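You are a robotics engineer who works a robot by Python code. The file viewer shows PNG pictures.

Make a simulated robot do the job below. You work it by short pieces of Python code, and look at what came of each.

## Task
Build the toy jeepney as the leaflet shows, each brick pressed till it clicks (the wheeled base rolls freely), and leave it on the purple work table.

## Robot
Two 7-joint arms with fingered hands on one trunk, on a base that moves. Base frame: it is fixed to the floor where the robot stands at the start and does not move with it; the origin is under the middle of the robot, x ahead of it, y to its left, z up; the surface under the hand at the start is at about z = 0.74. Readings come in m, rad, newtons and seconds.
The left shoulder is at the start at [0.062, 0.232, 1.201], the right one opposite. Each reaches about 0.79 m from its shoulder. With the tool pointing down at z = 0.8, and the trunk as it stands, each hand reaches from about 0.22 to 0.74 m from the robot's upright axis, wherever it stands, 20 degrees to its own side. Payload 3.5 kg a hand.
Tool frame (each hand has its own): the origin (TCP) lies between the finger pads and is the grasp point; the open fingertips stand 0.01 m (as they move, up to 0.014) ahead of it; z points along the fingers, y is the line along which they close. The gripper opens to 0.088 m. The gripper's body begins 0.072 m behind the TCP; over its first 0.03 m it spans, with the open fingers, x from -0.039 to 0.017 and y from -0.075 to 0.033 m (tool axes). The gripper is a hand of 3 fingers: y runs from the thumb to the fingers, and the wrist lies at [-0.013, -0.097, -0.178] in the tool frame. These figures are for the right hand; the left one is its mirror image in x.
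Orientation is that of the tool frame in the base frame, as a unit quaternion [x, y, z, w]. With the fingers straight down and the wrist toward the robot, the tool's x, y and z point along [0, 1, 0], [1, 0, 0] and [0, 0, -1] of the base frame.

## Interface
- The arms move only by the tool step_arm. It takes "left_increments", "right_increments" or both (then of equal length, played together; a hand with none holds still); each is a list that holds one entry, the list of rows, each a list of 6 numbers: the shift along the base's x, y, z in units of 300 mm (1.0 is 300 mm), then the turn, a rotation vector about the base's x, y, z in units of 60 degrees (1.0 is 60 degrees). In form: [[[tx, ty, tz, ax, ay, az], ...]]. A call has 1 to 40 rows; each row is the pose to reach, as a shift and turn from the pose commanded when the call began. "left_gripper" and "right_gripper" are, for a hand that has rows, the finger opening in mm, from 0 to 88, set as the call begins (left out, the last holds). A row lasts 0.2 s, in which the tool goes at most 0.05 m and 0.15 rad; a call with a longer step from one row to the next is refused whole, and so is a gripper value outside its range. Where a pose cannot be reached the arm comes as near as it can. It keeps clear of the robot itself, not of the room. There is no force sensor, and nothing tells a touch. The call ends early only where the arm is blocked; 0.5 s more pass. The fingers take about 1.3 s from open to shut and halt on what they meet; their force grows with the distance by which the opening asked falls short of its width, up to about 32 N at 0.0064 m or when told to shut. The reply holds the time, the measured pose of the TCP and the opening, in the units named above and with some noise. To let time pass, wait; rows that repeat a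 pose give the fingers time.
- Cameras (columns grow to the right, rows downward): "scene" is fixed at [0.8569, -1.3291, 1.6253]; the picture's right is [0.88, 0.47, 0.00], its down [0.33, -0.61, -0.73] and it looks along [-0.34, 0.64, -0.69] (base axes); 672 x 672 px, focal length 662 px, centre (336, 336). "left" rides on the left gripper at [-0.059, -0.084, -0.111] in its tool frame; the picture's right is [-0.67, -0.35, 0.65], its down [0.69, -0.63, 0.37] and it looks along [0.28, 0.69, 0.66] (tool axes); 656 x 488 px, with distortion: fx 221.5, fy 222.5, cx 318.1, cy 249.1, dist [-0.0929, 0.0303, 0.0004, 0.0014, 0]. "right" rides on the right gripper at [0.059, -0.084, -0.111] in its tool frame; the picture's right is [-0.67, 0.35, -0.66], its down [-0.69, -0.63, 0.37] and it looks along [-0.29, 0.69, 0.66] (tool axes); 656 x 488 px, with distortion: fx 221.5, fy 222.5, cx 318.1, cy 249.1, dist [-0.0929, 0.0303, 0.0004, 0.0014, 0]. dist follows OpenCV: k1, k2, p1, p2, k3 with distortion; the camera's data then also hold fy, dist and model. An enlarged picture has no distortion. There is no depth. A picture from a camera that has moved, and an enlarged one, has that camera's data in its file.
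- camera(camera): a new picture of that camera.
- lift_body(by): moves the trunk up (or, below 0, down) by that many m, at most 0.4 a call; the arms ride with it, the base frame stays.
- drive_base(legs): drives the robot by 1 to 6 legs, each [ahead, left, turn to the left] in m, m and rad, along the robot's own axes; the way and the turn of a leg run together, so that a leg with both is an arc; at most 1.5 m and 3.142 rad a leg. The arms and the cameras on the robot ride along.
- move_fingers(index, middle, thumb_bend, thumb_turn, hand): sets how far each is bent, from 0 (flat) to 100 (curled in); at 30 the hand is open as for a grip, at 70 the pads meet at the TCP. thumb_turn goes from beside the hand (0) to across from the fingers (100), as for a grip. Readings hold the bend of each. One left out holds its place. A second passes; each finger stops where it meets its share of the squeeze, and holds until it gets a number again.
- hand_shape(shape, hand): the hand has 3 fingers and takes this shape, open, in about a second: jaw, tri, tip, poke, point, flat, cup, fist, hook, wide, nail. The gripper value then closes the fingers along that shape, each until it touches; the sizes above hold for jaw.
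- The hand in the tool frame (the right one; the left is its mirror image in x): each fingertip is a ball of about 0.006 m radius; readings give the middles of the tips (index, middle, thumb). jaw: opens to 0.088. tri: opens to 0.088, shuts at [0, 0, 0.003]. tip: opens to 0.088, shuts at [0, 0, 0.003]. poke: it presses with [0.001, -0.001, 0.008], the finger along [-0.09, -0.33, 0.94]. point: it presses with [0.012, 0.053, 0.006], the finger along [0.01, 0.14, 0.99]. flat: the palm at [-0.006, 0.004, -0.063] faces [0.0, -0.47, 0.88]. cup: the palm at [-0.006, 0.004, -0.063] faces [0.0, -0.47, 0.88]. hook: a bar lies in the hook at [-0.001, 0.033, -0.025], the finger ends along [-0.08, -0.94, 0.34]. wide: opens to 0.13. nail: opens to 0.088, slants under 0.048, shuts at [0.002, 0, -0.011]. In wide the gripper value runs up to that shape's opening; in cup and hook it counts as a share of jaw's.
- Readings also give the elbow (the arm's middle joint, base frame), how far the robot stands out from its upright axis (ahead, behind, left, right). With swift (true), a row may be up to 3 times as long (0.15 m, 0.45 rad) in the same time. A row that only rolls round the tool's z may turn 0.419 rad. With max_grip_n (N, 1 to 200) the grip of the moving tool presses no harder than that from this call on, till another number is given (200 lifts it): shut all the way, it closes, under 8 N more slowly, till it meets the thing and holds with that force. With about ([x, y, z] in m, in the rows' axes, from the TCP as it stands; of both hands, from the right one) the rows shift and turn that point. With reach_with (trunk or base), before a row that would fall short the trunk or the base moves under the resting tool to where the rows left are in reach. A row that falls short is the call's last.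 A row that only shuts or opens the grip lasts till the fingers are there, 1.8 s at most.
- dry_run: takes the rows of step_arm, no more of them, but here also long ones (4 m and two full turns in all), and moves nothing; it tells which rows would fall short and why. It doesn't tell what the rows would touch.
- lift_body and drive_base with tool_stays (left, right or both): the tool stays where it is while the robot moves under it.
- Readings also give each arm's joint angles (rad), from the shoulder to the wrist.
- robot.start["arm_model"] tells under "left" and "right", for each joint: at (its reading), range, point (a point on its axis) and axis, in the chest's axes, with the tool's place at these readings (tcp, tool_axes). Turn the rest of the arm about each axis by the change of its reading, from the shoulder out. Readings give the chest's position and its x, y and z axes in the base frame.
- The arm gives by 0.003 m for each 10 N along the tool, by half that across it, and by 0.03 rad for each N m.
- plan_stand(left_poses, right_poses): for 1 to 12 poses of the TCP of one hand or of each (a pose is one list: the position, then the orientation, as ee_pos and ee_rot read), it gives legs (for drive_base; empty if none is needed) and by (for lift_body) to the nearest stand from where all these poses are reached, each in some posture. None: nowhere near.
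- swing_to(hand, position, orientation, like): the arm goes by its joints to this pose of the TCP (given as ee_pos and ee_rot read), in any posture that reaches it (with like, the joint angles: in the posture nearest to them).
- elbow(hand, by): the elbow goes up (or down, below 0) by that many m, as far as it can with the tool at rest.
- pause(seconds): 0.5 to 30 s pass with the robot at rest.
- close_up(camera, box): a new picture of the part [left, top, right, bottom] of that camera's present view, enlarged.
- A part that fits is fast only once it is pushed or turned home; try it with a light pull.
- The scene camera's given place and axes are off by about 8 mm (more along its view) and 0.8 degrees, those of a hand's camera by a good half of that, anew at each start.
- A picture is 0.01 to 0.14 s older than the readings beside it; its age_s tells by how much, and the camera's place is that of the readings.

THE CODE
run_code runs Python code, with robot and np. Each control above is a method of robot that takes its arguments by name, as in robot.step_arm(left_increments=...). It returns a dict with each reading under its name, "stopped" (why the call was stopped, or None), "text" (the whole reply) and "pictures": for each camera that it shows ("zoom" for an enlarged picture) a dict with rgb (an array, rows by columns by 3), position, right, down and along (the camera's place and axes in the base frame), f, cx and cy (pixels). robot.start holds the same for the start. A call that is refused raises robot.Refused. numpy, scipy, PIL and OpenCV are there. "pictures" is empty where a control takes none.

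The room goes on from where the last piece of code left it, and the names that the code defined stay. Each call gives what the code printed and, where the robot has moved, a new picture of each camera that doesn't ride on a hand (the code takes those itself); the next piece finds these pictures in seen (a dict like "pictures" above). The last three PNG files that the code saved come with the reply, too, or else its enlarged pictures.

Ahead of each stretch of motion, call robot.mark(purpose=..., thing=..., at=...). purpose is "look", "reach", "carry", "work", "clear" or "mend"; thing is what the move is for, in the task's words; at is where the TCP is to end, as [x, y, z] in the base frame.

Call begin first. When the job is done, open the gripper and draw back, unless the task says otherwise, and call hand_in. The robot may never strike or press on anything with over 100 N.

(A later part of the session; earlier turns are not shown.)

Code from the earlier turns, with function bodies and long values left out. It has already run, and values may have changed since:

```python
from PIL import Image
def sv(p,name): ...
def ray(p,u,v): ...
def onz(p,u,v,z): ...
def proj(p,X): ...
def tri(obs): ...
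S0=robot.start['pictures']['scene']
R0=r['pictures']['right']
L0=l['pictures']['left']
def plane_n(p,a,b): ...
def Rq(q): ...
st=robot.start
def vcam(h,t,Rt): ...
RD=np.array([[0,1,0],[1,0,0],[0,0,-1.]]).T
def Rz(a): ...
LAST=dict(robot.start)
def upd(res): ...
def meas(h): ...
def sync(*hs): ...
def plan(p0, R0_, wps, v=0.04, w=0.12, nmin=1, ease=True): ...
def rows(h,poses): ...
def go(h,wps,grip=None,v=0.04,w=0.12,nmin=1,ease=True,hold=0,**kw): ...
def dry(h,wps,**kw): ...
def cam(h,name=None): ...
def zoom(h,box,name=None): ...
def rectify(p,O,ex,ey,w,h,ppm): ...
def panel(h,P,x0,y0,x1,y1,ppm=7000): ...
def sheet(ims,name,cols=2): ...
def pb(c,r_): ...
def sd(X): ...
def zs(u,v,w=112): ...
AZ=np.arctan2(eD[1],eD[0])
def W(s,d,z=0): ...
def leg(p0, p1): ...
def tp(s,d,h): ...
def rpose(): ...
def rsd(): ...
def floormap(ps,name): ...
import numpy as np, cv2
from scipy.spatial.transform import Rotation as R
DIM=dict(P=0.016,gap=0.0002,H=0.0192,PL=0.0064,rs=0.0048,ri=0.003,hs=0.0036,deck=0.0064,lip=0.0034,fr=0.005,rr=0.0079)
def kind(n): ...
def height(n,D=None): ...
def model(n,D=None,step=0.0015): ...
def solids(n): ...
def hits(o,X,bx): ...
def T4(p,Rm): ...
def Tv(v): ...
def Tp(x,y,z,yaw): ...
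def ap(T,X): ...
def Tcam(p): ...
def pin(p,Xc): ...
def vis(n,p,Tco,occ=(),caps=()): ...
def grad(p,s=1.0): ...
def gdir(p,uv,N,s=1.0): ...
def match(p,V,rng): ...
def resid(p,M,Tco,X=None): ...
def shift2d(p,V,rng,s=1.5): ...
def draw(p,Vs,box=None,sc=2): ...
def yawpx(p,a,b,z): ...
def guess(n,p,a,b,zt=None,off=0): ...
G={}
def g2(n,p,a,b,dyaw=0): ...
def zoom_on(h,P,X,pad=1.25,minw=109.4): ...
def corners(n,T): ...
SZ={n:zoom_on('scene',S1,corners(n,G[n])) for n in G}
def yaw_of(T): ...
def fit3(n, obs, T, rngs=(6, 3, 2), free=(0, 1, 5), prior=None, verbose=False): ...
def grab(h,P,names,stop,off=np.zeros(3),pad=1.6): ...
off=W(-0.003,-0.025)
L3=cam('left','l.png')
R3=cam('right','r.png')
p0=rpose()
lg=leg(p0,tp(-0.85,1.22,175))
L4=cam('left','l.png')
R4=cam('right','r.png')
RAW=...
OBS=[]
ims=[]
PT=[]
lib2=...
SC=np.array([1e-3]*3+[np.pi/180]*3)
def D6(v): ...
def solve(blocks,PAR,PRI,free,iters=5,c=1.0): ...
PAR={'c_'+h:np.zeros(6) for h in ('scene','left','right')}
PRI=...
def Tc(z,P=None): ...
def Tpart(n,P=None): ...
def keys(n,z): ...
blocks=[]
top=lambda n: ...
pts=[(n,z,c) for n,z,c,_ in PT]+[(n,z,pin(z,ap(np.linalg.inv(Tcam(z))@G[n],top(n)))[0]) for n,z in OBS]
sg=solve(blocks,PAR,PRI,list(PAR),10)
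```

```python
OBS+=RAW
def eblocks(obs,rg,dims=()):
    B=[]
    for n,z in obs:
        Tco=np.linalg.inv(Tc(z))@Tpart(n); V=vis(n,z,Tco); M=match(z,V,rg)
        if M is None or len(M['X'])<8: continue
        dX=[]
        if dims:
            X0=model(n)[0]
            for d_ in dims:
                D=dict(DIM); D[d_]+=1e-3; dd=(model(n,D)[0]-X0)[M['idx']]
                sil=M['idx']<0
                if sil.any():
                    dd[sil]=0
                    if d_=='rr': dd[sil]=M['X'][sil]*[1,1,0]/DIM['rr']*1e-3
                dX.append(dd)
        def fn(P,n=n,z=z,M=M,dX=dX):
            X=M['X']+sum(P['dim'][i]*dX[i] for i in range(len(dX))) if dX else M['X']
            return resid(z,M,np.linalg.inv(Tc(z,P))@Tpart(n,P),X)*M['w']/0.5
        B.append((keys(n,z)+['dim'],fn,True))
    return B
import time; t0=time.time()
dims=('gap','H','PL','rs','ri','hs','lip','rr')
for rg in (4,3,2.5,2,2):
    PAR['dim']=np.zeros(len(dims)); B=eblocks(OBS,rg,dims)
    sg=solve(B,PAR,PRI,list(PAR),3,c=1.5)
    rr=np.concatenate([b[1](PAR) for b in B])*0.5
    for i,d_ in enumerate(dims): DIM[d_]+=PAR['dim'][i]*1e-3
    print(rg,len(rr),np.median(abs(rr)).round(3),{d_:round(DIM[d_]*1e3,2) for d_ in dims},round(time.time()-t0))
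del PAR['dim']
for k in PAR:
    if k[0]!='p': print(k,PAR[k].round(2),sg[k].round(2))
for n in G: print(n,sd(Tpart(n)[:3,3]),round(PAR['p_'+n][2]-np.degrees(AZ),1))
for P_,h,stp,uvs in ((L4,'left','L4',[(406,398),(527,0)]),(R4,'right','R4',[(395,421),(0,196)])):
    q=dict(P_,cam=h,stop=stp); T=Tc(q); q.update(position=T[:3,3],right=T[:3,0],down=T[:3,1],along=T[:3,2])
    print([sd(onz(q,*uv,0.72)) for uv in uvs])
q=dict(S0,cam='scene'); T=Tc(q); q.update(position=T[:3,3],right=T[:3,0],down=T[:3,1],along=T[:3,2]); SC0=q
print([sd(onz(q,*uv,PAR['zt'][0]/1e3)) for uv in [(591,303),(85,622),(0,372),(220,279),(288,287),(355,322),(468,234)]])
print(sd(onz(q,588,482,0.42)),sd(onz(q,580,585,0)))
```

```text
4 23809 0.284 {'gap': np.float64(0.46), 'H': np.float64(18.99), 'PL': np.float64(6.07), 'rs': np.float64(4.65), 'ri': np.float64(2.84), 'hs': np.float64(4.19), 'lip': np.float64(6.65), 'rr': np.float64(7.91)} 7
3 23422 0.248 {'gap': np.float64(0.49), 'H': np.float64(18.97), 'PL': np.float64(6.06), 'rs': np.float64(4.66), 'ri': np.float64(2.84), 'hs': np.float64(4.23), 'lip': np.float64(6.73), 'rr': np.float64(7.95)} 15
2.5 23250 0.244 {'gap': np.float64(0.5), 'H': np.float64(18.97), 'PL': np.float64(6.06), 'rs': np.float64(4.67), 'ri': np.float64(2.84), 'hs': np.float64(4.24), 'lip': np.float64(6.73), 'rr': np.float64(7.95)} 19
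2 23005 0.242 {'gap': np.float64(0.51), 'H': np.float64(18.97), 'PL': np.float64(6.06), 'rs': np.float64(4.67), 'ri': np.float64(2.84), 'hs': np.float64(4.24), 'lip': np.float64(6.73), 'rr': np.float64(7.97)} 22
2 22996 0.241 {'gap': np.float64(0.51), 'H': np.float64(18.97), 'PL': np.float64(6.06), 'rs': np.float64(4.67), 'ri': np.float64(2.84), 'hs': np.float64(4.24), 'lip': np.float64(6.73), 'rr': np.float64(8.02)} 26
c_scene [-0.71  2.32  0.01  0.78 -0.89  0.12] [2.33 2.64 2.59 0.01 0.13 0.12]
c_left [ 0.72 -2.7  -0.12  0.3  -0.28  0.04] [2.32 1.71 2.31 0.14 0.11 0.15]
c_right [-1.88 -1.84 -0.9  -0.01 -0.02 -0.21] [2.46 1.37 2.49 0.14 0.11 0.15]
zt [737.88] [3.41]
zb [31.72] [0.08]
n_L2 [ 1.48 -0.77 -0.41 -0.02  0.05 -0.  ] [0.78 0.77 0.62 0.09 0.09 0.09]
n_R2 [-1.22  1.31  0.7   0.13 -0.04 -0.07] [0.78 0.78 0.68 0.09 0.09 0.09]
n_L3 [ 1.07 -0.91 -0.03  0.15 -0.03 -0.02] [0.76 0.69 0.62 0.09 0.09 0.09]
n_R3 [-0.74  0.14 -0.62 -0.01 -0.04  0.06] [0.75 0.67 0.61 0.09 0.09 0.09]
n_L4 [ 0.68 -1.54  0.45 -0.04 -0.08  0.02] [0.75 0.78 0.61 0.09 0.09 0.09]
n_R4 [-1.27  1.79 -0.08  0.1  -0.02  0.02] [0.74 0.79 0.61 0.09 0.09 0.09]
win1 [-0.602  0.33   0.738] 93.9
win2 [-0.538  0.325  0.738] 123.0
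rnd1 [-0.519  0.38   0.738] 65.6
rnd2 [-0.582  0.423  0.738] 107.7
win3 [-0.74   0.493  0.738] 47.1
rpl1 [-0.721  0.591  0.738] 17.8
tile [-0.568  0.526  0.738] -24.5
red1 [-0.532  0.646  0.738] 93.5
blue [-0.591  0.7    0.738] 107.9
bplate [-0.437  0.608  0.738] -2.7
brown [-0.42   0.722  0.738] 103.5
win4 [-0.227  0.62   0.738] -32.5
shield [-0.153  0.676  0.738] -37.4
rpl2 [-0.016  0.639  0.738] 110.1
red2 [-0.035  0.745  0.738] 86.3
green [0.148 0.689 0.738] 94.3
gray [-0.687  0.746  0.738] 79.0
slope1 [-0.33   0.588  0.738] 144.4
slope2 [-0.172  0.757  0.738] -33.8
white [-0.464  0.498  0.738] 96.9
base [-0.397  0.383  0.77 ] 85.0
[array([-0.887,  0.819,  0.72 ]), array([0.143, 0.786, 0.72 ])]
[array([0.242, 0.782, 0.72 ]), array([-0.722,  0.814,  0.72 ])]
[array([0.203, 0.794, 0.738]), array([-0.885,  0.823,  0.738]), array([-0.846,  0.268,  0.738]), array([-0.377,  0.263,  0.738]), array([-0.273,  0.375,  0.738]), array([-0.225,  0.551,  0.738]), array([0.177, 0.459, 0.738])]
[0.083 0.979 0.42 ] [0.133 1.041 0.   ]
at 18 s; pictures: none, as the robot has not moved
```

```python
lib3=r'''
AM=robot.start['arm_model']
def rot(ax,a):
    x,y,z=ax;K=np.array([[0,-z,y],[z,0,-x],[-y,x,0]]);return np.eye(3)+np.sin(a)*K+(1-np.cos(a))*K@K
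for h in AM:
    m=AM[h]; m['A']=np.array(m['axis']); m['A']/=np.linalg.norm(m['A'],axis=1)[:,None]; m['Pt']=np.array(m['point']); m['rg']=np.array(m['range'])
    U,_,Vt=np.linalg.svd(np.array(m['tool_axes']).T); m['Rt']=U@Vt
def fk(h,q):
    m=AM[h]; Rm=np.eye(3); t=np.zeros(3); P=[];A=[]
    for i in range(7):
        P.append(Rm@m['Pt'][i]+t); A.append(Rm@m['A'][i]); Ri=rot(m['A'][i],q[i]-m['at'][i])
        t=t+Rm@(m['Pt'][i]-Ri@m['Pt'][i]); Rm=Rm@Ri
    return Rm@np.array(m['tcp'])+t,Rm@m['Rt'],np.array(P),np.array(A)
def ik(h,p,Rt,q,n=60,null=0.15):
    m=AM[h]; q=np.array(q,float); lo,hi=m['rg'].T
    for it in range(n):
        x,Rm,P,A=fk(h,q); e=np.r_[p-x,0.3*cv2.Rodrigues(Rt@Rm.T)[0].ravel()]
        J=np.r_[np.cross(A,x-P).T,0.3*A.T]; Ji=J.T@np.linalg.inv(J@J.T+2e-4*np.eye(6)); dq=Ji@e
        if it<n-12:
            g=np.exp(-(q-lo)/.3)-np.exp(-(hi-q)/.3); dq+=(np.eye(7)-Ji@J)@g*null
        q=np.clip(q+dq*min(1,0.4/abs(dq).max()),lo,hi)
    x,Rm,P,A=fk(h,q)
    return q,np.linalg.norm(np.r_[p-x,0.3*cv2.Rodrigues(Rt@Rm.T)[0].ravel()]),min((q-lo).min(),(hi-q).min()),P
'''
open('lib3.py','w').write(lib3); exec(lib3)
Rch=np.array(st['chest axes']).T; pch=np.array(st['chest position'])
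def tochest(p,Rt,dz): return Rch.T@(np.array(p)-pch-[0,0,dz]),Rch.T@Rt
rng=np.random.default_rng(0)
def sols(h,p,yaw,dz,n=14):
    pc,Rc=tochest(p,Rz(yaw)@RD,dz); out={}
    for k in range(n):
        q0=np.r_[rng.uniform(0,1.5),rng.uniform(.2,1.5),rng.uniform(-1,1),1.5,rng.uniform(-2.5,2.5),(1 if k%2 else -1)*1.,rng.uniform(-2.5,2.5)]
        q,e,mg,P=ik(h,pc,Rc,q0)
        if e<0.002:
            key=(q[5]>0,q[4]>0,q[6]>0)
            if key not in out or mg>out[key][0]: out[key]=(mg,q,Rch@P[3]+pch+[0,0,dz])
    return sorted(out.values(),key=lambda x:-x[0])
for h,sg_ in (('left',1),('right',-1)):
  for yaw in (60,30,0,-45,-90,-125):
    print(h,yaw*sg_)
    for mg,q,el in sols(h,(0.37,0.03*sg_,0.80),yaw*sg_,-0.12): print('   ',round(mg,2),q.round(2),el.round(2))
```

```text
left 60
    0.61 [ 1.96  0.33 -1.85  1.9  -2.22  1.91 -0.79] [0.35 0.18 1.14]
left 30
    0.4 [ 2.04  0.38 -1.95  2.11 -2.41  1.67 -0.93] [0.35 0.19 1.17]
    0.06 [ 0.29 -0.34 -0.64  2.07  1.14  2.67  2.75] [0.11 0.12 0.79]
    0.02 [ 0.26 -0.38 -0.63  2.07  0.12 -2.57  1.74] [0.1  0.11 0.79]
left 0
<string>:21: RuntimeWarning: divide by zero encountered in scalar divide
    0.27 [ 0.33 -0.14 -0.62  2.23  0.57 -2.51  1.46] [0.13 0.18 0.77]
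    0.25 [ 0.32 -0.15 -0.61  2.23  1.72  2.49  2.6 ] [0.12 0.17 0.77]
    0.25 [ 1.04  0.53 -1.14  2.27  2.61  2.49 -2.54] [0.31 0.32 0.91]
left -45
    0.26 [ 0.34 -0.09 -0.36  2.26  2.45  2.36  2.06] [0.13 0.2  0.77]
    0.25 [ 0.48  0.23 -0.52  2.26  1.19 -2.17  0.92] [0.18 0.28 0.79]
    0.11 [ 1.52  0.9  -1.62  2.3  -2.76  1.12 -2.18] [0.33 0.38 1.07]
left -90
    0.47 [ 0.66  0.41 -0.51  2.04  1.75 -1.97  0.2 ] [0.23 0.32 0.83]
    0.46 [ 0.94  0.76 -0.9   2.06 -2.2   1.38  2.46] [0.28 0.39 0.93]
    0.22 [ 2.14  0.69 -2.35  2.05 -2.31 -0.13 -2.23] [0.33 0.28 1.21]
left -125
    0.71 [ 0.96  0.57 -0.79  1.8  -2.13  1.84  1.59] [0.3  0.34 0.91]
    0.69 [ 0.91  0.52 -0.72  1.8   2.18 -1.94 -0.34] [0.29 0.33 0.89]
    0.11 [ 2.19  0.49 -2.46  1.8  -2.57 -0.73 -2.06] [0.33 0.22 1.22]
right -60
    0.61 [ 1.96  0.33 -1.86  1.91 -2.21  1.9  -0.78] [ 0.35 -0.18  1.15]
right -30
    0.4 [ 2.03  0.39 -1.94  2.11 -2.42  1.69 -0.94] [ 0.35 -0.19  1.17]
    0.14 [ 1.51  0.48 -1.51  2.12  1.91 -2.47 -2.87] [ 0.36 -0.26  1.03]
    0.08 [ 1.37  0.46 -1.39  2.12  2.74  2.79 -2.03] [ 0.35 -0.27  0.99]
    0.06 [ 0.29 -0.34 -0.64  2.08  1.14  2.67  2.75] [ 0.11 -0.12  0.78]
    0.03 [ 0.26 -0.37 -0.63  2.08  0.13 -2.58  1.75] [ 0.1  -0.11  0.79]
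right 0
    0.26 [ 0.32 -0.14 -0.61  2.24  0.56 -2.51  1.44] [ 0.12 -0.17  0.77]
    0.24 [ 1.03  0.53 -1.14  2.27  2.61  2.49 -2.54] [ 0.31 -0.32  0.91]
    0.19 [ 2.08  0.5  -2.06  2.27 -2.67  1.4  -1.09] [ 0.34 -0.22  1.19]
    0.06 [ 2.67 -0.07 -2.51  2.24  0.78 -0.61 -2.82] [ 0.22 -0.04  1.26]
right 45
    0.25 [ 0.41  0.09 -0.44  2.26  1.16 -2.27  0.83] [ 0.16 -0.25  0.77]
    0.1 [ 1.47  0.9  -1.56  2.3  -2.76  1.16 -2.25] [ 0.33 -0.38  1.06]
right 90
    0.47 [ 0.64  0.39 -0.49  2.04  1.76 -2.    0.2 ] [ 0.23 -0.32  0.83]
    0.46 [ 0.94  0.76 -0.89  2.06 -2.2   1.38  2.46] [ 0.28 -0.39  0.93]
    0.44 [ 1.74  0.92 -1.85  2.07  1.8  -0.46 -0.11] [ 0.33 -0.37  1.13]
    0.23 [ 2.12  0.71 -2.33  2.06  0.61  0.11  1.  ] [ 0.33 -0.29  1.21]
    0.21 [ 2.14  0.69 -2.35  2.05 -2.31 -0.13 -2.23] [ 0.33 -0.28  1.21]
right 125
    0.71 [ 0.98  0.61 -0.83  1.81 -2.06  1.78  1.61] [ 0.3  -0.35  0.92]
    0.68 [ 1.01  0.63 -0.87  1.81  2.19 -1.73 -0.45] [ 0.3  -0.35  0.92]
    0.1 [ 2.19  0.5  -2.46  1.8  -2.57 -0.73 -2.06] [ 0.33 -0.22  1.22]
at 18 s; pictures: none, as the robot has not moved
```

```python
lg=leg(rpose(),tp(-0.32,1.075,181.5)); print(lg)
robot.mark(purpose='reach',thing='wheeled base',at=[float(v) for v in W(-0.26,0.715,1.09)])
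res=upd(robot.drive_base(legs=[lg])); sync(); print(rsd(),LAST['stands out']); print(res['text'])
L5=cam('left','l.png'); R5=cam('right','r.png')
```

```text
[0.15233221397492455, -0.5255410940874116, 0.10606027974107235]
[ -0.309   1.063 182.299] [0.464, 0.256, 0.326, 0.53]
clock: 21.7
left_ee_pos: [0.5279, -0.5346, 1.0932]
left_ee_rot: [-0.341, 0.94, 0.002, 0.002]
left_grip_width: 0.0877
left_shape: jaw
left_bend: [30.0, 30.0, 30.0, 97.0]
left_fingertips: [[-0.0053, 0.0493, 0.0019], [0.01, 0.0503, 0.0034], [0.0003, -0.0498, 0.0012]]
left_joint angles: [2.101, 0.661, -1.45, 2.15, -2.272, 1.457, -1.957]
left_elbow: [0.4235, -0.8556, 1.341]
right_ee_pos: [0.6283, -0.1963, 1.0654]
right_ee_rot: [-0.55, 0.835, 0.0, 0.0]
right_grip_width: 0.0874
right_shape: jaw
right_bend: [30.0, 30.0, 30.0, 97.0]
right_fingertips: [[0.0049, 0.0485, 0.0019], [-0.0089, 0.05, 0.0035], [0.0001, -0.0506, 0.0009]]
right_joint angles: [0.33, 2.384, -0.532, 2.176, 1.984, -0.442, 0.572]
right_elbow: [0.9646, -0.3004, 1.3844]
trunk travel left (down, up): [-0.255, 0.2]
robot x, y, heading: [0.8256, -0.7367, 2.736]
stands out: [0.464, 0.256, 0.326, 0.53]
chest position: [0.8265, -0.7375, 1.1784]
chest axes: [[-0.9135, 0.392, -0.1087], [-0.3946, -0.9189, 0.0019], [-0.0992, 0.0446, 0.9941]]
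at 22 s; pictures: scene, l.png, r.png
```

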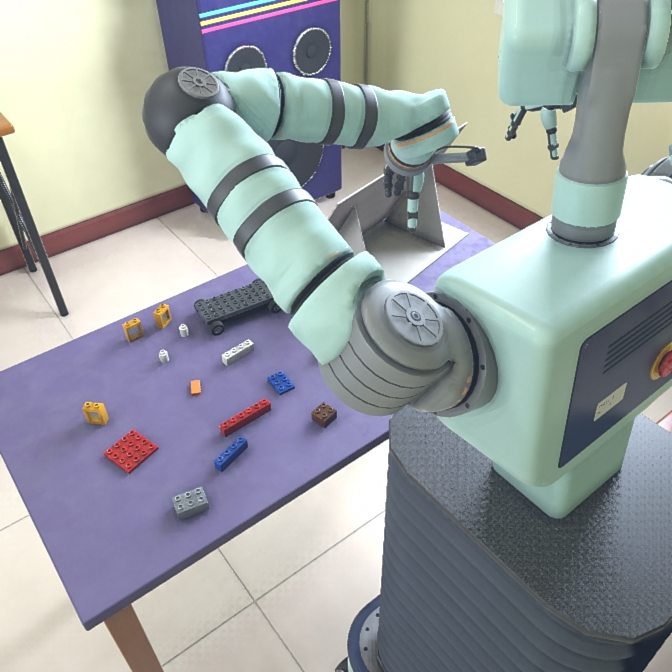

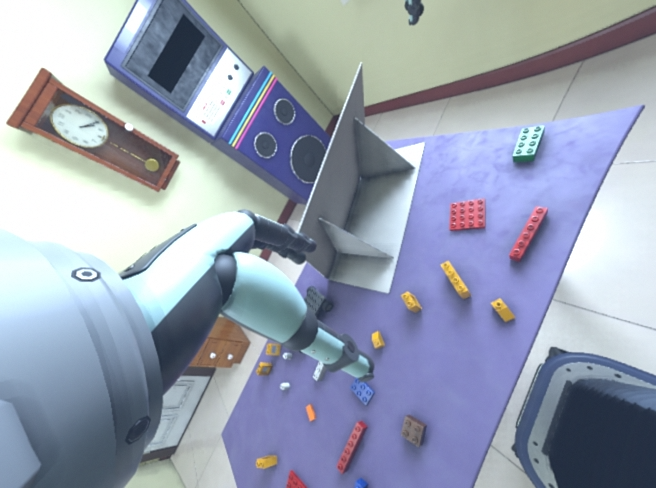

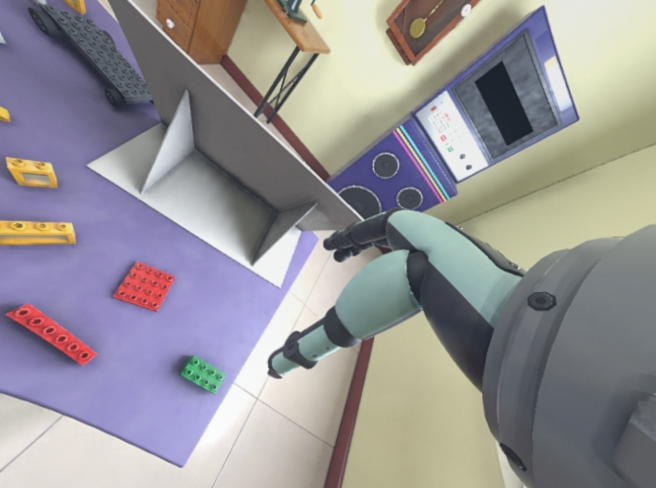

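```python
RP=rpose().copy(); eA=np.array([np.cos(RP[2]),np.sin(RP[2]),0]); eL=np.array([-eA[1],eA[0],0]); HZ=np.degrees(RP[2])
def WF(a,l,z): return np.array([RP[0],RP[1],z])+eA*a+eL*l
def al(X): d=np.array(X)[:2]-RP[:2]; return np.array([d@eA[:2],d@eL[:2],X[2]])
def RY(y): return Rz(HZ+y)@RD
def wrap(a,p=360): return (a+p/2)%p-p/2
for n in G: G[n]=Tpart(n)
def addviews(h,P,names,stop):
    new=grab(h,P,names,stop,np.zeros(3),1.4)
    PAR['n_'+stop]=np.zeros(6); PRI['n_'+stop]=(np.zeros(6),np.array([1,1,1,.15,.15,.15]))
    B=[]
    for n,z in new:
        Tco=np.linalg.inv(Tc(z))@Tpart(n); V=vis(n,z,Tco); d,_=shift2d(z,V,25,1.5); c=pin(z,ap(Tco,top(n)))[0]+d
        B.append((keys(n,z),(lambda P,n=n,z=z,c=c:(pin(z,ap(np.linalg.inv(Tc(z,P))@Tpart(n,P),top(n)))[0]-c)/2),True))
    solve(B,PAR,PRI,['n_'+stop],8,c=2); print(stop,PAR['n_'+stop].round(2),[round(float(np.linalg.norm(b[1](PAR))*2),1) for b in B])
    return new
OBS+=addviews('left',L5,['green','rpl2','red2','shield','slope2','win4','slope1','brown','red1','tile','rnd2'],'L5')
OBS+=addviews('right',R5,['green','rpl2','red2','win4'],'R5')
for rg in (5,3,2):
    B=eblocks(OBS,rg); sg=solve(B,PAR,PRI,list(PAR),3,c=1.5)
    rr=np.concatenate([b[1](PAR) for b in B])*0.5; print(rg,len(rr),np.median(abs(rr)).round(3))
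for k in PAR:
    if k[0]!='p': print(k,PAR[k].round(2),sg[k].round(2))
for n in G: G[n]=Tpart(n); print(n,al(G[n][:3,3]).round(3),round(wrap(PAR['p_'+n][2]-HZ),1))
def tipsW(h): t,Rt=meas(h); return np.array(LAST[h+'_fingertips'])@Rt.T+t
def tipview(h,P,name=None):
    X=tipsW(h); z=zoom_on(h,P,np.r_[X+.012,X-.012],1.1); Ti=np.linalg.inv(Tc(z)); Xc=ap(Ti,X); uv=pin(z,Xc); im=cv2.resize(z['rgb'],None,fx=1.5,fy=1.5)
    for u,c in zip(uv,Xc): cv2.circle(im,(int(u[0]*1.5),int(u[1]*1.5)),int(1.5*z['f']*.006/c[2]),(255,0,0),1)
    if name: Image.fromarray(im).save(name)
    return z
tl=tipview('left',L5,'z0.png'); tr=tipview('right',R5,'z1.png')
for h,p in (('right',R5),('left',L5)):
    t,Rt=meas(h); M=np.array([p['right'],p['down'],p['along']]).T
    print(h,(Rt.T@(p['position']-t)).round(4))
```

```text
L5 [ 0.62 -0.22  1.46 -0.02  0.   -0.05] [0.9, 1.0, 1.0, 0.7, 0.6, 1.4, 0.9, 0.8, 0.4, 0.2, 1.3]
R5 [-0.49  1.06 -0.51  0.19  0.05 -0.11] [0.4, 0.4, 0.4, 0.7]
5 28396 0.27
3 28005 0.258
2 27550 0.25
c_scene [-0.81  2.74 -0.01  0.78 -0.88  0.16] [1.46 2.52 2.41 0.01 0.07 0.07]
c_left [ 0.48 -2.54 -0.56  0.32 -0.25  0.09] [2.26 1.48 2.3  0.1  0.08 0.1 ]
c_right [-2.06 -1.62 -0.71 -0.04  0.02 -0.16] [2.34 1.34 2.37 0.1  0.08 0.1 ]
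zt [737.92] [3.4]
zb [31.68] [0.08]
n_L2 [ 1.56 -0.97 -0.81 -0.05  0.05  0.01] [0.72 0.72 0.55 0.08 0.08 0.08]
n_R2 [-1.2   1.41  0.95  0.15 -0.03 -0.05] [0.72 0.73 0.63 0.08 0.08 0.08]
n_L3 [ 1.12 -0.78 -0.48  0.14 -0.07 -0.01] [0.63 0.66 0.55 0.08 0.08 0.08]
n_R3 [-0.94  0.03 -0.13 -0.05 -0.02  0.09] [0.63 0.63 0.53 0.08 0.08 0.07]
n_L4 [ 0.6  -1.56  0.11 -0.04 -0.07  0.05] [0.7  0.59 0.52 0.08 0.08 0.07]
n_R4 [-1.25  1.18  0.01  0.08 -0.01  0.04] [0.69 0.6  0.52 0.08 0.08 0.07]
n_L5 [ 0.34 -0.2   1.22 -0.07 -0.03 -0.06] [0.73 0.61 0.51 0.08 0.08 0.07]
n_R5 [-0.22  0.91 -0.85  0.05  0.04 -0.08] [0.74 0.63 0.53 0.08 0.08 0.07]
win1 [0.743 0.263 0.738] -88.5
win2 [0.746 0.199 0.738] -59.4
rnd1 [0.69  0.183 0.738] -165.7
rnd2 [0.649 0.248 0.738] -87.2
win3 [0.587 0.408 0.738] -135.3
rpl1 [0.487 0.393 0.738] -164.6
tile [0.546 0.238 0.738] 153.2
red1 [0.425 0.207 0.738] -88.9
blue [0.374 0.267 0.738] -74.4
bplate [0.459 0.11  0.738] 174.9
brown [0.344 0.098 0.738] -78.8
win4 [ 0.438 -0.099  0.738] 145.1
shield [ 0.38  -0.17   0.738] 140.1
rpl2 [ 0.411 -0.309  0.738] -72.2
red2 [ 0.305 -0.286  0.738] -96.0
green [ 0.354 -0.471  0.738] -88.0
gray [0.332 0.365 0.738] -103.4
slope1 [0.475 0.003 0.738] -37.9
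slope2 [ 0.3   -0.149  0.738] 143.8
white [0.57  0.132 0.738] -85.4
base [0.683 0.061 0.77 ] -97.3
right [ 0.0598 -0.0863 -0.1115]
left [-0.0575 -0.0842 -0.1088]
at 22 s; pictures: z0.png, z1.png
```

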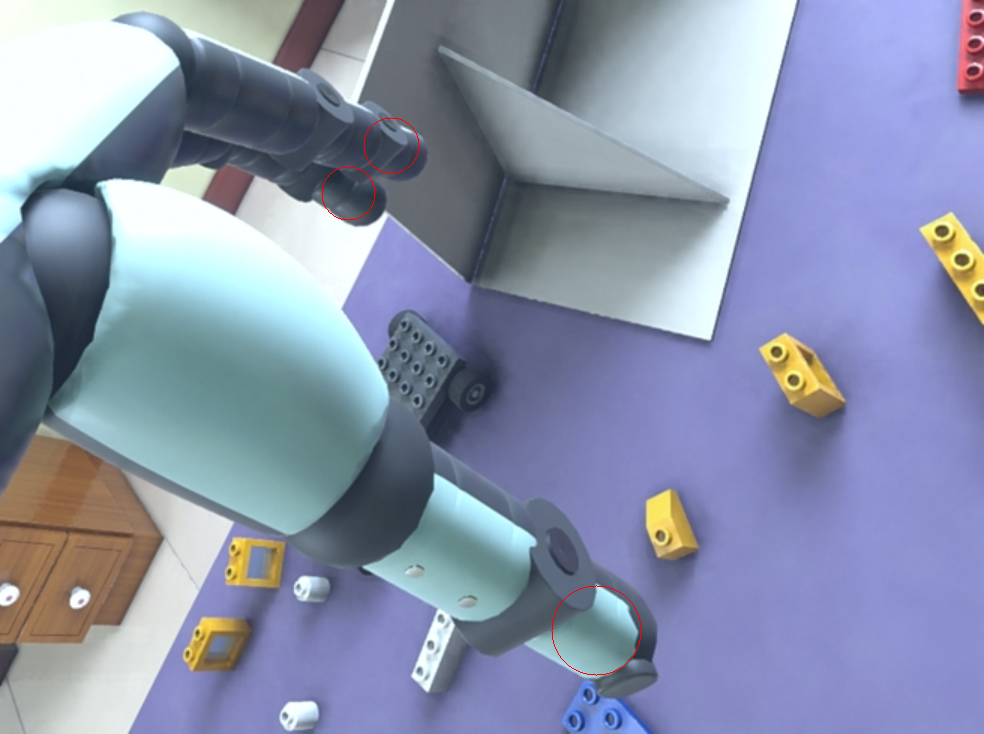

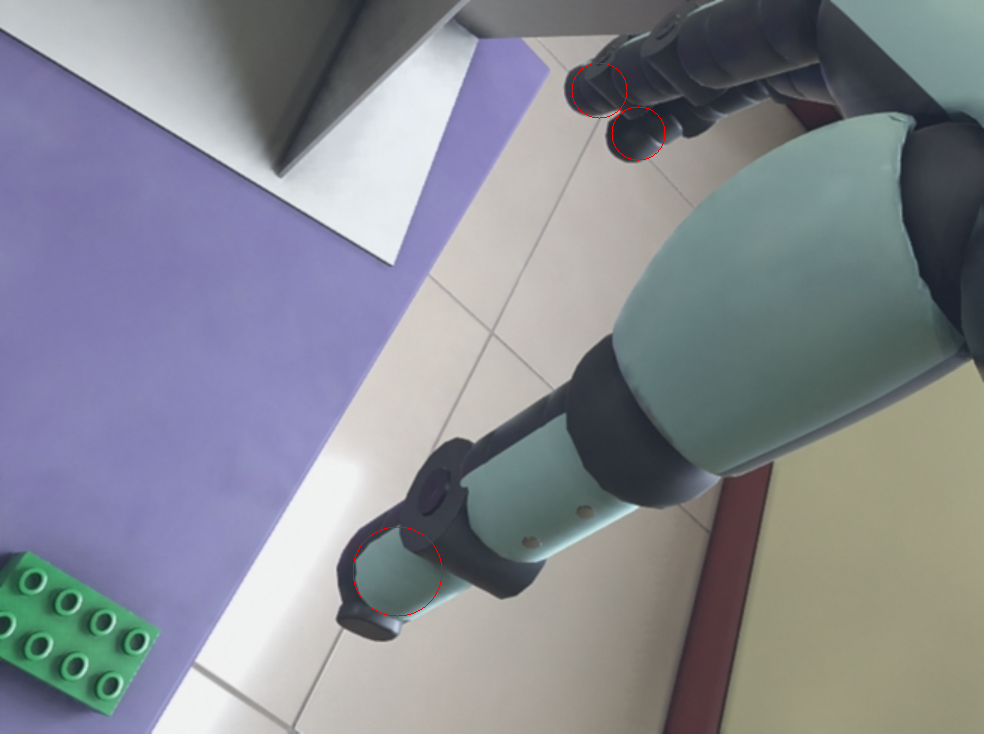

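```python
stops={}
for n,z in OBS:
    if z['cam']!='scene': stops[z['stop']]=z
A_={h:[] for h in ('left','right')}
for k,z in stops.items(): A_[z['cam']].append((z['ee'],Tcam(z)))
A_['left'].append((T4(st['left_ee_pos'],Rq(st['left_ee_rot'])),Tcam(L0))); A_['right'].append((T4(st['right_ee_pos'],Rq(st['right_ee_rot'])),Tcam(R0)))
MNT={};WOFF={}
for h,L in A_.items():
    Rm=R.from_matrix(np.array([e[:3,:3].T@c[:3,:3] for e,c in L])); R0m=Rm.mean(); print(h,'rot scatter',np.degrees((Rm*R0m.inv()).as_rotvec()).round(2).tolist())
    nom=np.array([0.059 if h=='right' else -0.059,-0.084,-0.111])
    d=np.array([c[:3,3]-e[:3,3]-e[:3,:3]@nom for e,c in L]); print((d*1e3).round(2).tolist())
    d=np.array([c[:3,3]-e[:3,3]-c[:3,:3]@R0m.as_matrix().T@nom for e,c in L]); print((d*1e3).round(2).tolist())
    MNT[h]=T4(nom,R0m.as_matrix()); WOFF[h]=d.mean(0)
for h in ('left','right'):
    PAR['w_'+h]=-WOFF[h]*1e3; PRI['w_'+h]=(np.zeros(3),np.array([2,2,1.]))
def Tc(z,P=None):
    P=P or PAR
    if 'Tg' not in z: z['Tg']=Tcam(z)
    T=z['Tg']@D6(P['c_'+z['cam']]); k='n_'+z.get('stop','')
    if z['cam']!='scene': T[:3,3]+=P['w_'+z['cam']]*1e-3
    if k in P:
        v=P[k]*SC; T=T4(T[:3,3]+v[:3],R.from_rotvec(v[3:]).as_matrix()@T[:3,:3])
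    return T
def keys(n,z): return ['c_'+z['cam'],'w_'+z['cam'],'n_'+z['stop'],'p_'+n,'zt']+(['zb'] if n=='base' else [])
for k in PAR:
    if k.startswith('n_'):
        PAR[k][:3]-=PAR['w_left' if k[2]=='L' else 'w_right']; PRI[k]=(np.zeros(6),np.array([.4,.4,.4,.1,.1,.1]))
PRI['zt']=(np.array([740.]),1.0)
for rg in (3,2):
    B=eblocks(OBS,rg); sg=solve(B,PAR,PRI,list(PAR),3,c=1.5)
    rr=np.concatenate([b[1](PAR) for b in B])*0.5; print(rg,len(rr),np.median(abs(rr)).round(3))
for k in PAR:
    if k[0]!='p': print(k,PAR[k].round(2),sg[k].round(2))
for n in G: G[n]=Tpart(n)
tl=tipview('left',L5,'z0.png'); tr=tipview('right',R5,'z1.png')
```

```text
left rot scatter [[0.02, 0.07, -0.06], [0.13, -0.05, -0.12], [-0.03, 0.02, 0.05], [0.02, 0.06, 0.02], [-0.13, -0.1, 0.11]]
[[-0.69, 2.18, 1.82], [-1.57, 0.87, -1.15], [-0.4, 0.5, -1.37], [-1.07, -1.1, -2.2], [-1.26, 0.96, -0.44]]
[[-0.53, 2.36, 1.86], [-1.93, 0.74, -1.38], [-0.42, 0.61, -1.3], [-1.13, -1.17, -2.16], [-0.89, 0.6, -0.35]]
right rot scatter [[0.01, 0.05, -0.05], [-0.22, -0.03, 0.11], [0.13, 0.02, -0.01], [0.08, 0.06, -0.19], [-0.01, -0.09, 0.14]]
[[0.38, -0.94, -1.24], [-0.82, -1.54, -2.18], [2.41, -1.62, -0.9], [1.82, -1.63, 0.5], [1.67, -1.56, 0.1]]
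[[0.5, -0.83, -1.31], [-0.47, -1.37, -1.83], [2.6, -1.79, -1.12], [1.63, -1.98, 0.32], [1.54, -1.96, 0.22]]
3 27995 0.259
2 27548 0.252
c_scene [-0.95  1.47 -1.31  0.78 -0.88  0.18] [1.55 1.23 1.26 0.01 0.03 0.03]
c_left [-1.14 -3.11 -1.56  0.34 -0.24  0.1 ] [0.91 0.62 0.93 0.06 0.05 0.06]
c_right [-1.01 -1.93 -2.16 -0.06  0.01 -0.15] [0.96 0.54 0.96 0.06 0.05 0.06]
zt [739.86] [0.96]
zb [31.69] [0.08]
n_L2 [ 0.08  0.08 -0.59 -0.05  0.07  0.02] [0.35 0.36 0.28 0.05 0.05 0.05]
n_R2 [ 0.19  0.34  0.52  0.16 -0.07 -0.06] [0.35 0.36 0.33 0.06 0.05 0.05]
n_L3 [ 0.09 -0.12 -0.34  0.13 -0.05 -0.01] [0.31 0.32 0.28 0.05 0.05 0.05]
n_R3 [ 0.15 -0.52  0.05 -0.04 -0.04  0.09] [0.3  0.31 0.25 0.05 0.05 0.05]
n_L4 [-0.05 -0.57 -0.02 -0.05 -0.06  0.05] [0.32 0.27 0.24 0.05 0.05 0.05]
n_R4 [-0.51  0.19  0.06  0.1   0.    0.05] [0.32 0.29 0.23 0.05 0.05 0.05]
n_L5 [-0.07  0.57  0.97 -0.06 -0.   -0.07] [0.33 0.28 0.23 0.05 0.05 0.05]
n_R5 [ 0.13  0.03 -0.62  0.03 -0.01 -0.07] [0.34 0.31 0.24 0.06 0.06 0.05]
w_left [ 1.1  -0.98  0.11] [1.41 1.41 0.98]
w_right [-1.1   1.04  0.04] [1.41 1.41 0.98]
at 22 s; pictures: z0.png, z1.png
```

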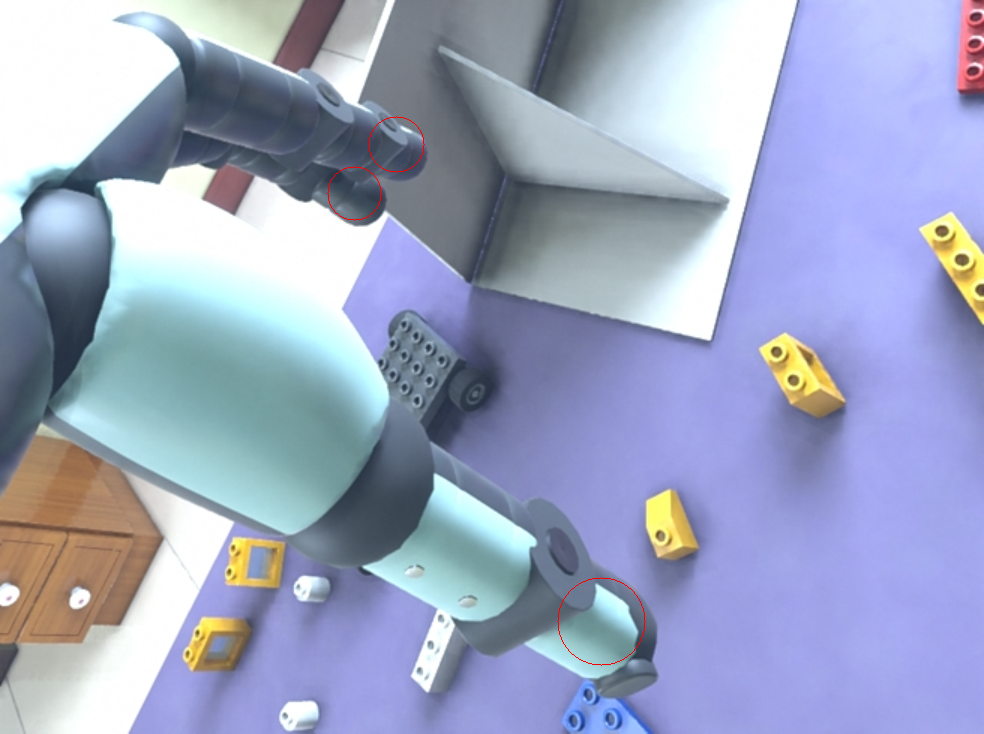

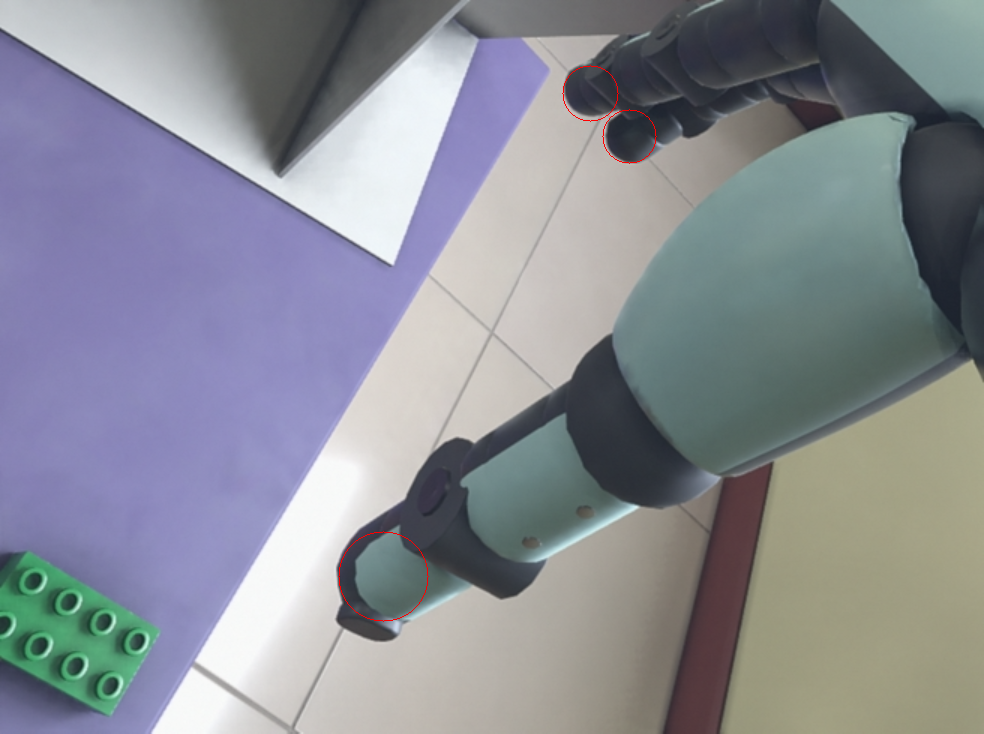

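```python
def Mt(h): return MNT[h]@D6(PAR['c_'+h])
def tipview(h,P,name=None,sc=1.5):
    X=tipsW(h); z=zoom_on(h,P,np.r_[X+.012,X-.012],1.1); Xc=ap(np.linalg.inv(Mt(h)),np.array(LAST[h+'_fingertips'])); uv=pin(z,Xc); im=cv2.resize(z['rgb'],None,fx=sc,fy=sc)
    for u,c in zip(uv,Xc): cv2.circle(im,(int(u[0]*sc),int(u[1]*sc)),int(sc*z['f']*.006/c[2]),(255,0,0),1)
    if name: Image.fromarray(im).save(name)
    return im
sheet([tipview('left',L5,sc=1.2),tipview('right',R5,sc=1.2)],'z0.png')
for a,l_,z,y in [(0.683,0.061,0.765,-7),(0.69,0.183,0.75,0),(0.743,0.263,0.77,1.5),(0.746,0.199,0.77,30),(0.355,0,0.765,0),(0.355,0.07,0.785,0),(0.355,0.07,0.785,-90)]:
    print((a,l_,y),dry('left',[(WF(a,l_,z),RY(y))]))
for a,l_,z,y in [(0.355,-0.07,0.785,0),(0.355,-0.07,0.785,90),(0.475,0.0,0.75,52),(0.30,-0.149,0.75,54),(0.354,-0.471,0.75,2)]:
    print((a,l_,y),dry('right',[(WF(a,l_,z),RY(y))]))
```

```text
(0.683, 0.061, -7) left hand would fall short: row 1 (row 1: the arm is stretched; short by 0.015 m and 0.017 rad; the last pose is in reach with the trunk moved by -0.1 m; with reach_with the robot looks for a place from which the rows are in reach)
(0.69, 0.183, 0) left hand would fall short: row 1 (row 1: the arm is stretched; short by 0.007 m and 0.0 rad; the last pose is in reach with the trunk moved by -0.1 m; with reach_with the robot looks for a place from which the rows are in reach)
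(0.743, 0.263, 1.5) left hand would fall short: row 1 (row 1: joint 7 at its end (1 is at the shoulder); short by 0.059 m and 0.052 rad; the last pose is in reach with the trunk moved by -0.15 m; with reach_with the robot looks for a place from which the rows are in reach)
(0.746, 0.199, 30) left hand would fall short: row 1 (row 1: the arm is stretched; short by 0.068 m and 0.122 rad; the last pose is in reach with the trunk moved by -0.15 m; with reach_with the robot looks for a place from which the rows are in reach)
(0.355, 0, 0) every row is in reach
(0.355, 0.07, 0) left hand would fall short: row 1 (row 1: joint 5 at its end (1 is at the shoulder); short by 0.077 m and 0.105 rad; another posture of the arm reaches the last pose; with reach_with the robot looks for a place from which the rows are in reach)
(0.355, 0.07, -90) every row is in reach
(0.355, -0.07, 0) every row is in reach
(0.355, -0.07, 90) every row is in reach
(0.475, 0.0, 52) every row is in reach
(0.3, -0.149, 54) every row is in reach
(0.354, -0.471, 2) every row is in reach
at 22 s; pictures: scene, z0.png
```

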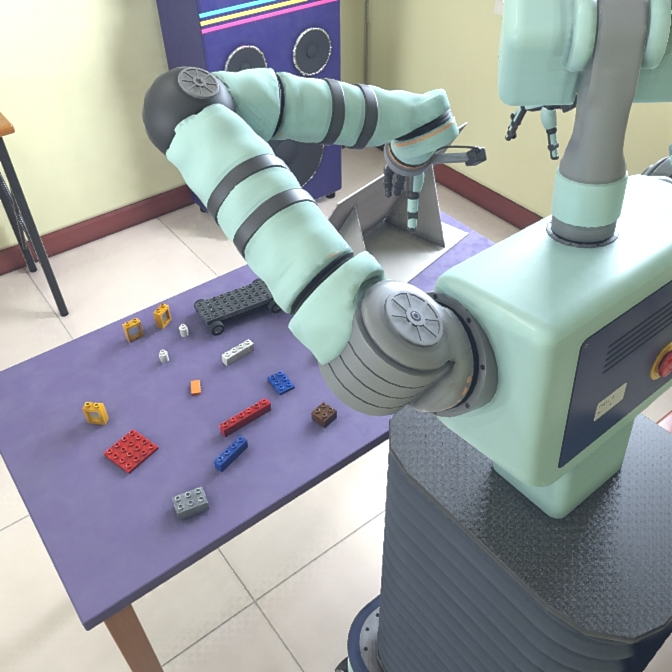

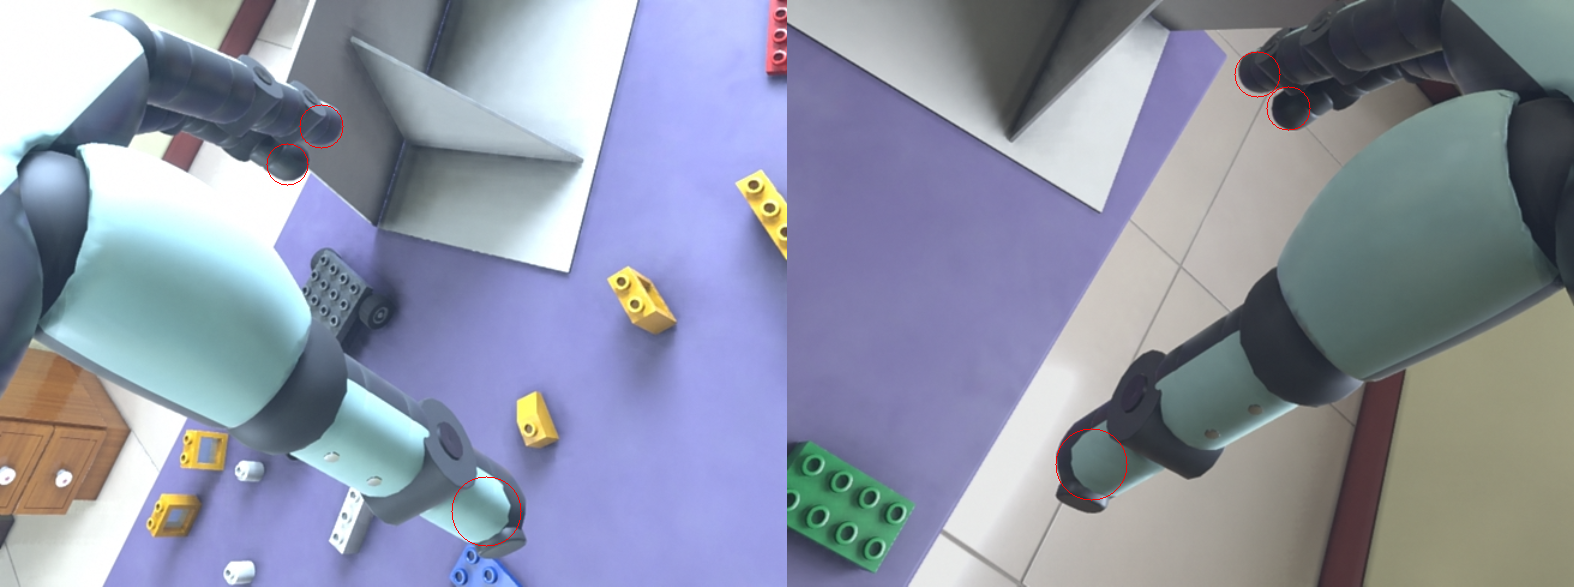

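```python
def chest_at(dz):
    return np.array(LAST['chest position'])+[0,0,dz],np.array(LAST['chest axes']).T
def follow(h,q,poses,dz,null=0.15):
    pc,Rc=chest_at(dz); out=[]
    p0,R0_=fk(h,q)[:2]
    for p,Rm in poses:
        p1,R1=Rc.T@(p-pc),Rc.T@Rm; worst=0;mg_=9
        for pp,RR in plan(p0,R0_,[(p1,R1)],0.05,0.2,ease=False):
            q,e,mg,P=ik(h,pp,RR,q,n=16,null=null); worst=max(worst,e); mg_=min(mg_,mg)
        out.append((q.copy(),worst,mg,al(Rc@P[3]+pc))); p0,R0_=p1,R1
    return out
PL_=lambda a,l_,z,y:(WF(a,l_,z),RY(y))
seq=[('base',0.683,0.061,0.765,-7),('put',0.355,0,0.765,0),('rnd1',0.69,0.183,0.75,0),('put',0.38,0.07,0.785,0),('gray',0.332,0.365,0.75,-103),('put',0.355,0.056,0.785,-90),('blue',0.374,0.267,0.75,-74),('put',0.355,0.024,0.785,0),('red1',0.425,0.207,0.75,1),('put',0.33,-0.03,0.785,0),('bpl',0.459,0.11,0.745,-95),('put',0.355,0.056,0.8,0),('win3',0.587,0.408,0.77,-45),('put',0.33,-0.06,0.82,0),('win2',0.746,0.199,0.77,30),('put',0.38,-0.06,0.82,0),('brown',0.344,0.098,0.75,11),('put',0.355,-0.03,0.87,0)]
pc,Rc=chest_at(-0.15); seen_=[]
p,Rm=PL_(*seq[0][1:])
for k in range(24):
    q0=np.r_[rng.uniform(0,2),rng.uniform(.2,2),rng.uniform(-2,1),1.,rng.uniform(-2.5,2.5),(1 if k%2 else -1)*1.,rng.uniform(-2.5,2.5)]
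    q,e,mg,P=ik('left',Rc.T@(p-pc),Rc.T@Rm,q0,n=90)
    if e<0.002 and not any(abs(q-s).max()<0.6 for s in seen_): seen_.append(q)
for q in seen_:
    o=follow('left',q,[PL_(*s[1:]) for s in seq],-0.15)
    print('START',q.round(2),'bad',sum(x[1]>0.003 for x in o))
    for s,x in list(zip(seq,o))[:8]+list(zip(seq,o))[14:15]: print('    ',s[0],x[0].round(2),round(x[1],3),round(x[2],2),x[3].round(2))
```

```text
START [ 1.69  0.4  -1.86  0.82 -1.84  0.78 -2.48] bad 10
     base [ 1.69  0.4  -1.86  0.82 -1.85  0.79 -2.48] 0.0 0.52 [0.36 0.23 1.04]
     put [ 2.05  0.4  -1.99  2.2  -2.64  1.46 -1.11] 0.0 0.23 [0.34 0.2  1.15]
     rnd1 [ 1.65  0.63 -1.94  0.94 -1.82  0.68 -2.42] 0.0 0.58 [0.35 0.3  1.05]
     put [ 1.99  0.71 -2.01  2.33 -2.73  1.44 -1.27] 0.0 0.13 [0.34 0.29 1.15]
     gray [ 2.14  1.52 -2.57  1.85 -2.86 -1.04 -1.93] 0.221 0.0 [0.18 0.48 1.16]
     put [ 2.18  0.78 -2.39  2.13 -2.46 -0.14 -2.12] 0.164 0.18 [0.31 0.31 1.2 ]
     blue [ 2.11  1.33 -2.57  2.07 -2.86 -0.35 -1.93] 0.072 0.0 [0.23 0.45 1.17]
     put [ 1.89  0.57 -1.83  2.29 -2.76  1.68 -1.36] 0.03 0.1 [0.35 0.26 1.12]
     win2 [ 1.55  0.19 -1.79  0.03 -1.84  1.07 -2.57] 0.026 0.0 [0.35 0.18 0.98]
START [ 1.31  0.3  -0.81  0.82  1.01 -1.26  0.94] bad 4
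     base [ 1.31  0.3  -0.82  0.82  1.02 -1.25  0.95] 0.0 0.7 [0.34 0.24 0.94]
     put [ 0.97  0.37 -1.11  2.2   1.44 -2.66  2.61] 0.0 0.2 [0.29 0.28 0.85]
     rnd1 [ 1.22  0.55 -0.87  0.94  1.1  -1.2   0.95] 0.0 0.9 [0.33 0.32 0.94]
     put [ 1.06  0.69 -1.09  2.33  1.41 -2.34  2.42] 0.0 0.19 [0.3  0.36 0.91]
     gray [ 0.42  1.58 -0.63  1.85  2.59 -1.42 -1.22] 0.0 0.28 [0.11 0.54 1.02]
     put [ 1.    0.91 -0.95  2.14  1.78 -1.27  0.08] 0.0 0.38 [0.27 0.42 0.93]
     blue [ 0.5   1.43 -0.64  2.06  2.05 -1.02 -0.48] 0.0 0.45 [0.13 0.53 0.98]
     put [ 1.15  0.53 -1.19  2.29  1.55 -2.52  2.69] 0.0 0.22 [0.32 0.31 0.91]
     win2 [ 1.54  0.18 -1.22  0.03  1.28 -1.08  1.17] 0.022 0.0 [0.35 0.18 0.99]
START [ 1.19  0.07 -0.19  0.81  0.56 -1.39  0.72] bad 4
     base [ 1.19  0.08 -0.22  0.81  0.58 -1.39  0.73] 0.0 0.49 [0.33 0.2  0.91]
     put [ 0.35 -0.16 -0.71  2.17  0.54 -2.52  1.56] 0.0 0.25 [0.12 0.17 0.74]
     rnd1 [ 1.11  0.4  -0.46  0.93  0.85 -1.34  0.82] 0.0 0.8 [0.32 0.29 0.9 ]
     put [ 0.54  0.2  -0.62  2.3   1.21 -2.8   2.01] 0.0 0.06 [0.19 0.27 0.76]
     gray [ 0.17  1.25 -0.12  1.83  2.48 -1.85 -0.88] 0.0 0.39 [0.09 0.53 0.93]
     put [ 0.82  0.75 -0.71  2.13  1.8  -1.57  0.14] 0.0 0.39 [0.25 0.4  0.87]
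     blue [ 0.29  1.17 -0.27  2.05  1.99 -1.38 -0.33] 0.0 0.46 [0.11 0.51 0.91]
     put [ 1.04  0.47 -1.1   2.29  1.57 -2.67  2.69] 0.0 0.19 [0.3  0.31 0.88]
     win2 [ 1.54  0.18 -1.21  0.03  1.27 -1.08  1.17] 0.022 0.0 [0.35 0.18 0.99]
START [ 1.59  0.42 -1.59  0.82  1.52 -0.92  1.08] bad 4
     base [ 1.58  0.42 -1.57  0.82  1.51 -0.93  1.08] 0.0 0.79 [0.36 0.24 1.01]
     put [ 1.68  0.51 -1.69  2.21  1.41 -1.88  2.78] 0.0 0.22 [0.36 0.26 1.05]
     rnd1 [ 1.43  0.65 -1.41  0.94  1.38 -0.95  1.06] 0.0 0.91 [0.34 0.32 1.  ]
     put [ 1.5   0.8  -1.53  2.33  1.35 -1.91  2.54] 0.0 0.18 [0.33 0.36 1.03]
     gray [ 1.12  1.7  -1.51  1.87  2.72 -1.2  -1.48] 0.0 0.14 [0.13 0.53 1.08]
     put [ 1.46  1.05 -1.51  2.15  1.79 -0.76 -0.04] 0.0 0.37 [0.3  0.42 1.05]
     blue [ 1.09  1.58 -1.39  2.08  2.19 -0.69 -0.72] 0.0 0.43 [0.16 0.52 1.06]
     put [ 1.4   0.6  -1.41  2.29  1.5  -2.22  2.72] 0.0 0.22 [0.35 0.31 0.98]
     win2 [ 1.54  0.18 -1.23  0.03  1.29 -1.08  1.16] 0.022 0.0 [0.35 0.18 0.99]
at 22 s; pictures: none, as the robot has not moved
```

```python
o=follow('left',np.array([1.59,0.42,-1.59,0.82,1.52,-0.92,1.08]),[PL_(0.56,0.12,0.90,-7)],-0.15); ql=o[0][0]; print(o)
q0=np.array(LAST['left_joint angles']); pc,Rc=chest_at(0)
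for t in np.linspace(0,1,9):
    x,Rm,P,A=fk('left',q0+(ql-q0)*t); print(al(Rc@x+pc).round(2),'cam',al(Rc@(x+Rm@Mt('left')[:3,3])+pc).round(2),'elb',al(Rc@P[3]+pc).round(2))
q=dict(L5,cam='left',stop='L5'); T=Tc(q); q.update(position=T[:3,3],right=T[:3,0],down=T[:3,1],along=T[:3,2]); L5c=q
q=dict(S0,cam='scene'); T=Tc(q); q.update(position=T[:3,3],right=T[:3,0],down=T[:3,1],along=T[:3,2]); SC0=q
q=dict(L4,cam='left',stop='L4'); T=Tc(q); q.update(position=T[:3,3],right=T[:3,0],down=T[:3,1],along=T[:3,2]); L4c=q
for nm,ob in dict(topL=[(SC0,466,123),(L5c,361,64)],topR=[(SC0,337,206),(L4c,338,65)]).items():
    X,e=tri(ob); print(nm,al(X).round(3),np.round(e,4))
print([al(onz(SC0,*uv,0.742)).round(3) for uv in [(288,287),(355,322),(468,234),(591,303),(85,622),(0,372)]])
```

```text
[(array([ 1.8058653 ,  0.99585329, -1.56620667,  1.75783157,  1.56484643,
       -1.24362624,  1.52988384]), np.float64(2.9406505148178845e-16), np.float64(0.7554384267297607), array([0.310009  , 0.38111174, 1.12663596]))]
[ 0.35 -0.07  1.09] cam [ 0.25 -0.08  1.21] elb [0.32 0.26 1.34]
[ 0.3  -0.09  1.09] cam [ 0.28 -0.09  1.24] elb [0.32 0.28 1.33]
[ 0.29 -0.13  1.13] cam [ 0.34 -0.08  1.27] elb [0.32 0.3  1.33]
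[ 0.33 -0.16  1.19] cam [ 0.41 -0.05  1.26] elb [0.32 0.31 1.32]
[ 0.41 -0.15  1.22] cam [ 0.45 -0.    1.22] elb [0.32 0.32 1.31]
[ 0.5  -0.1   1.22] cam [0.45 0.04 1.18] elb [0.32 0.34 1.3 ]
[ 0.57 -0.03  1.17] cam [0.44 0.05 1.16] elb [0.32 0.35 1.29]
[0.59 0.05 1.11] cam [0.44 0.06 1.16] elb [0.31 0.37 1.28]
[0.56 0.12 1.05] cam [0.47 0.07 1.16] elb [0.31 0.38 1.28]
topL [ 0.625 -0.502  1.001] [0.0002 0.0002]
topR [ 0.533 -0.083  1.003] [0.0015 0.0015]
[array([ 0.683, -0.062,  0.742]), array([ 0.505, -0.102,  0.742]), array([ 0.58 , -0.506,  0.742]), array([ 0.245, -0.518,  0.742]), array([0.262, 0.566, 0.742]), array([0.813, 0.505, 0.742])]
at 22 s; pictures: none, as the robot has not moved
```

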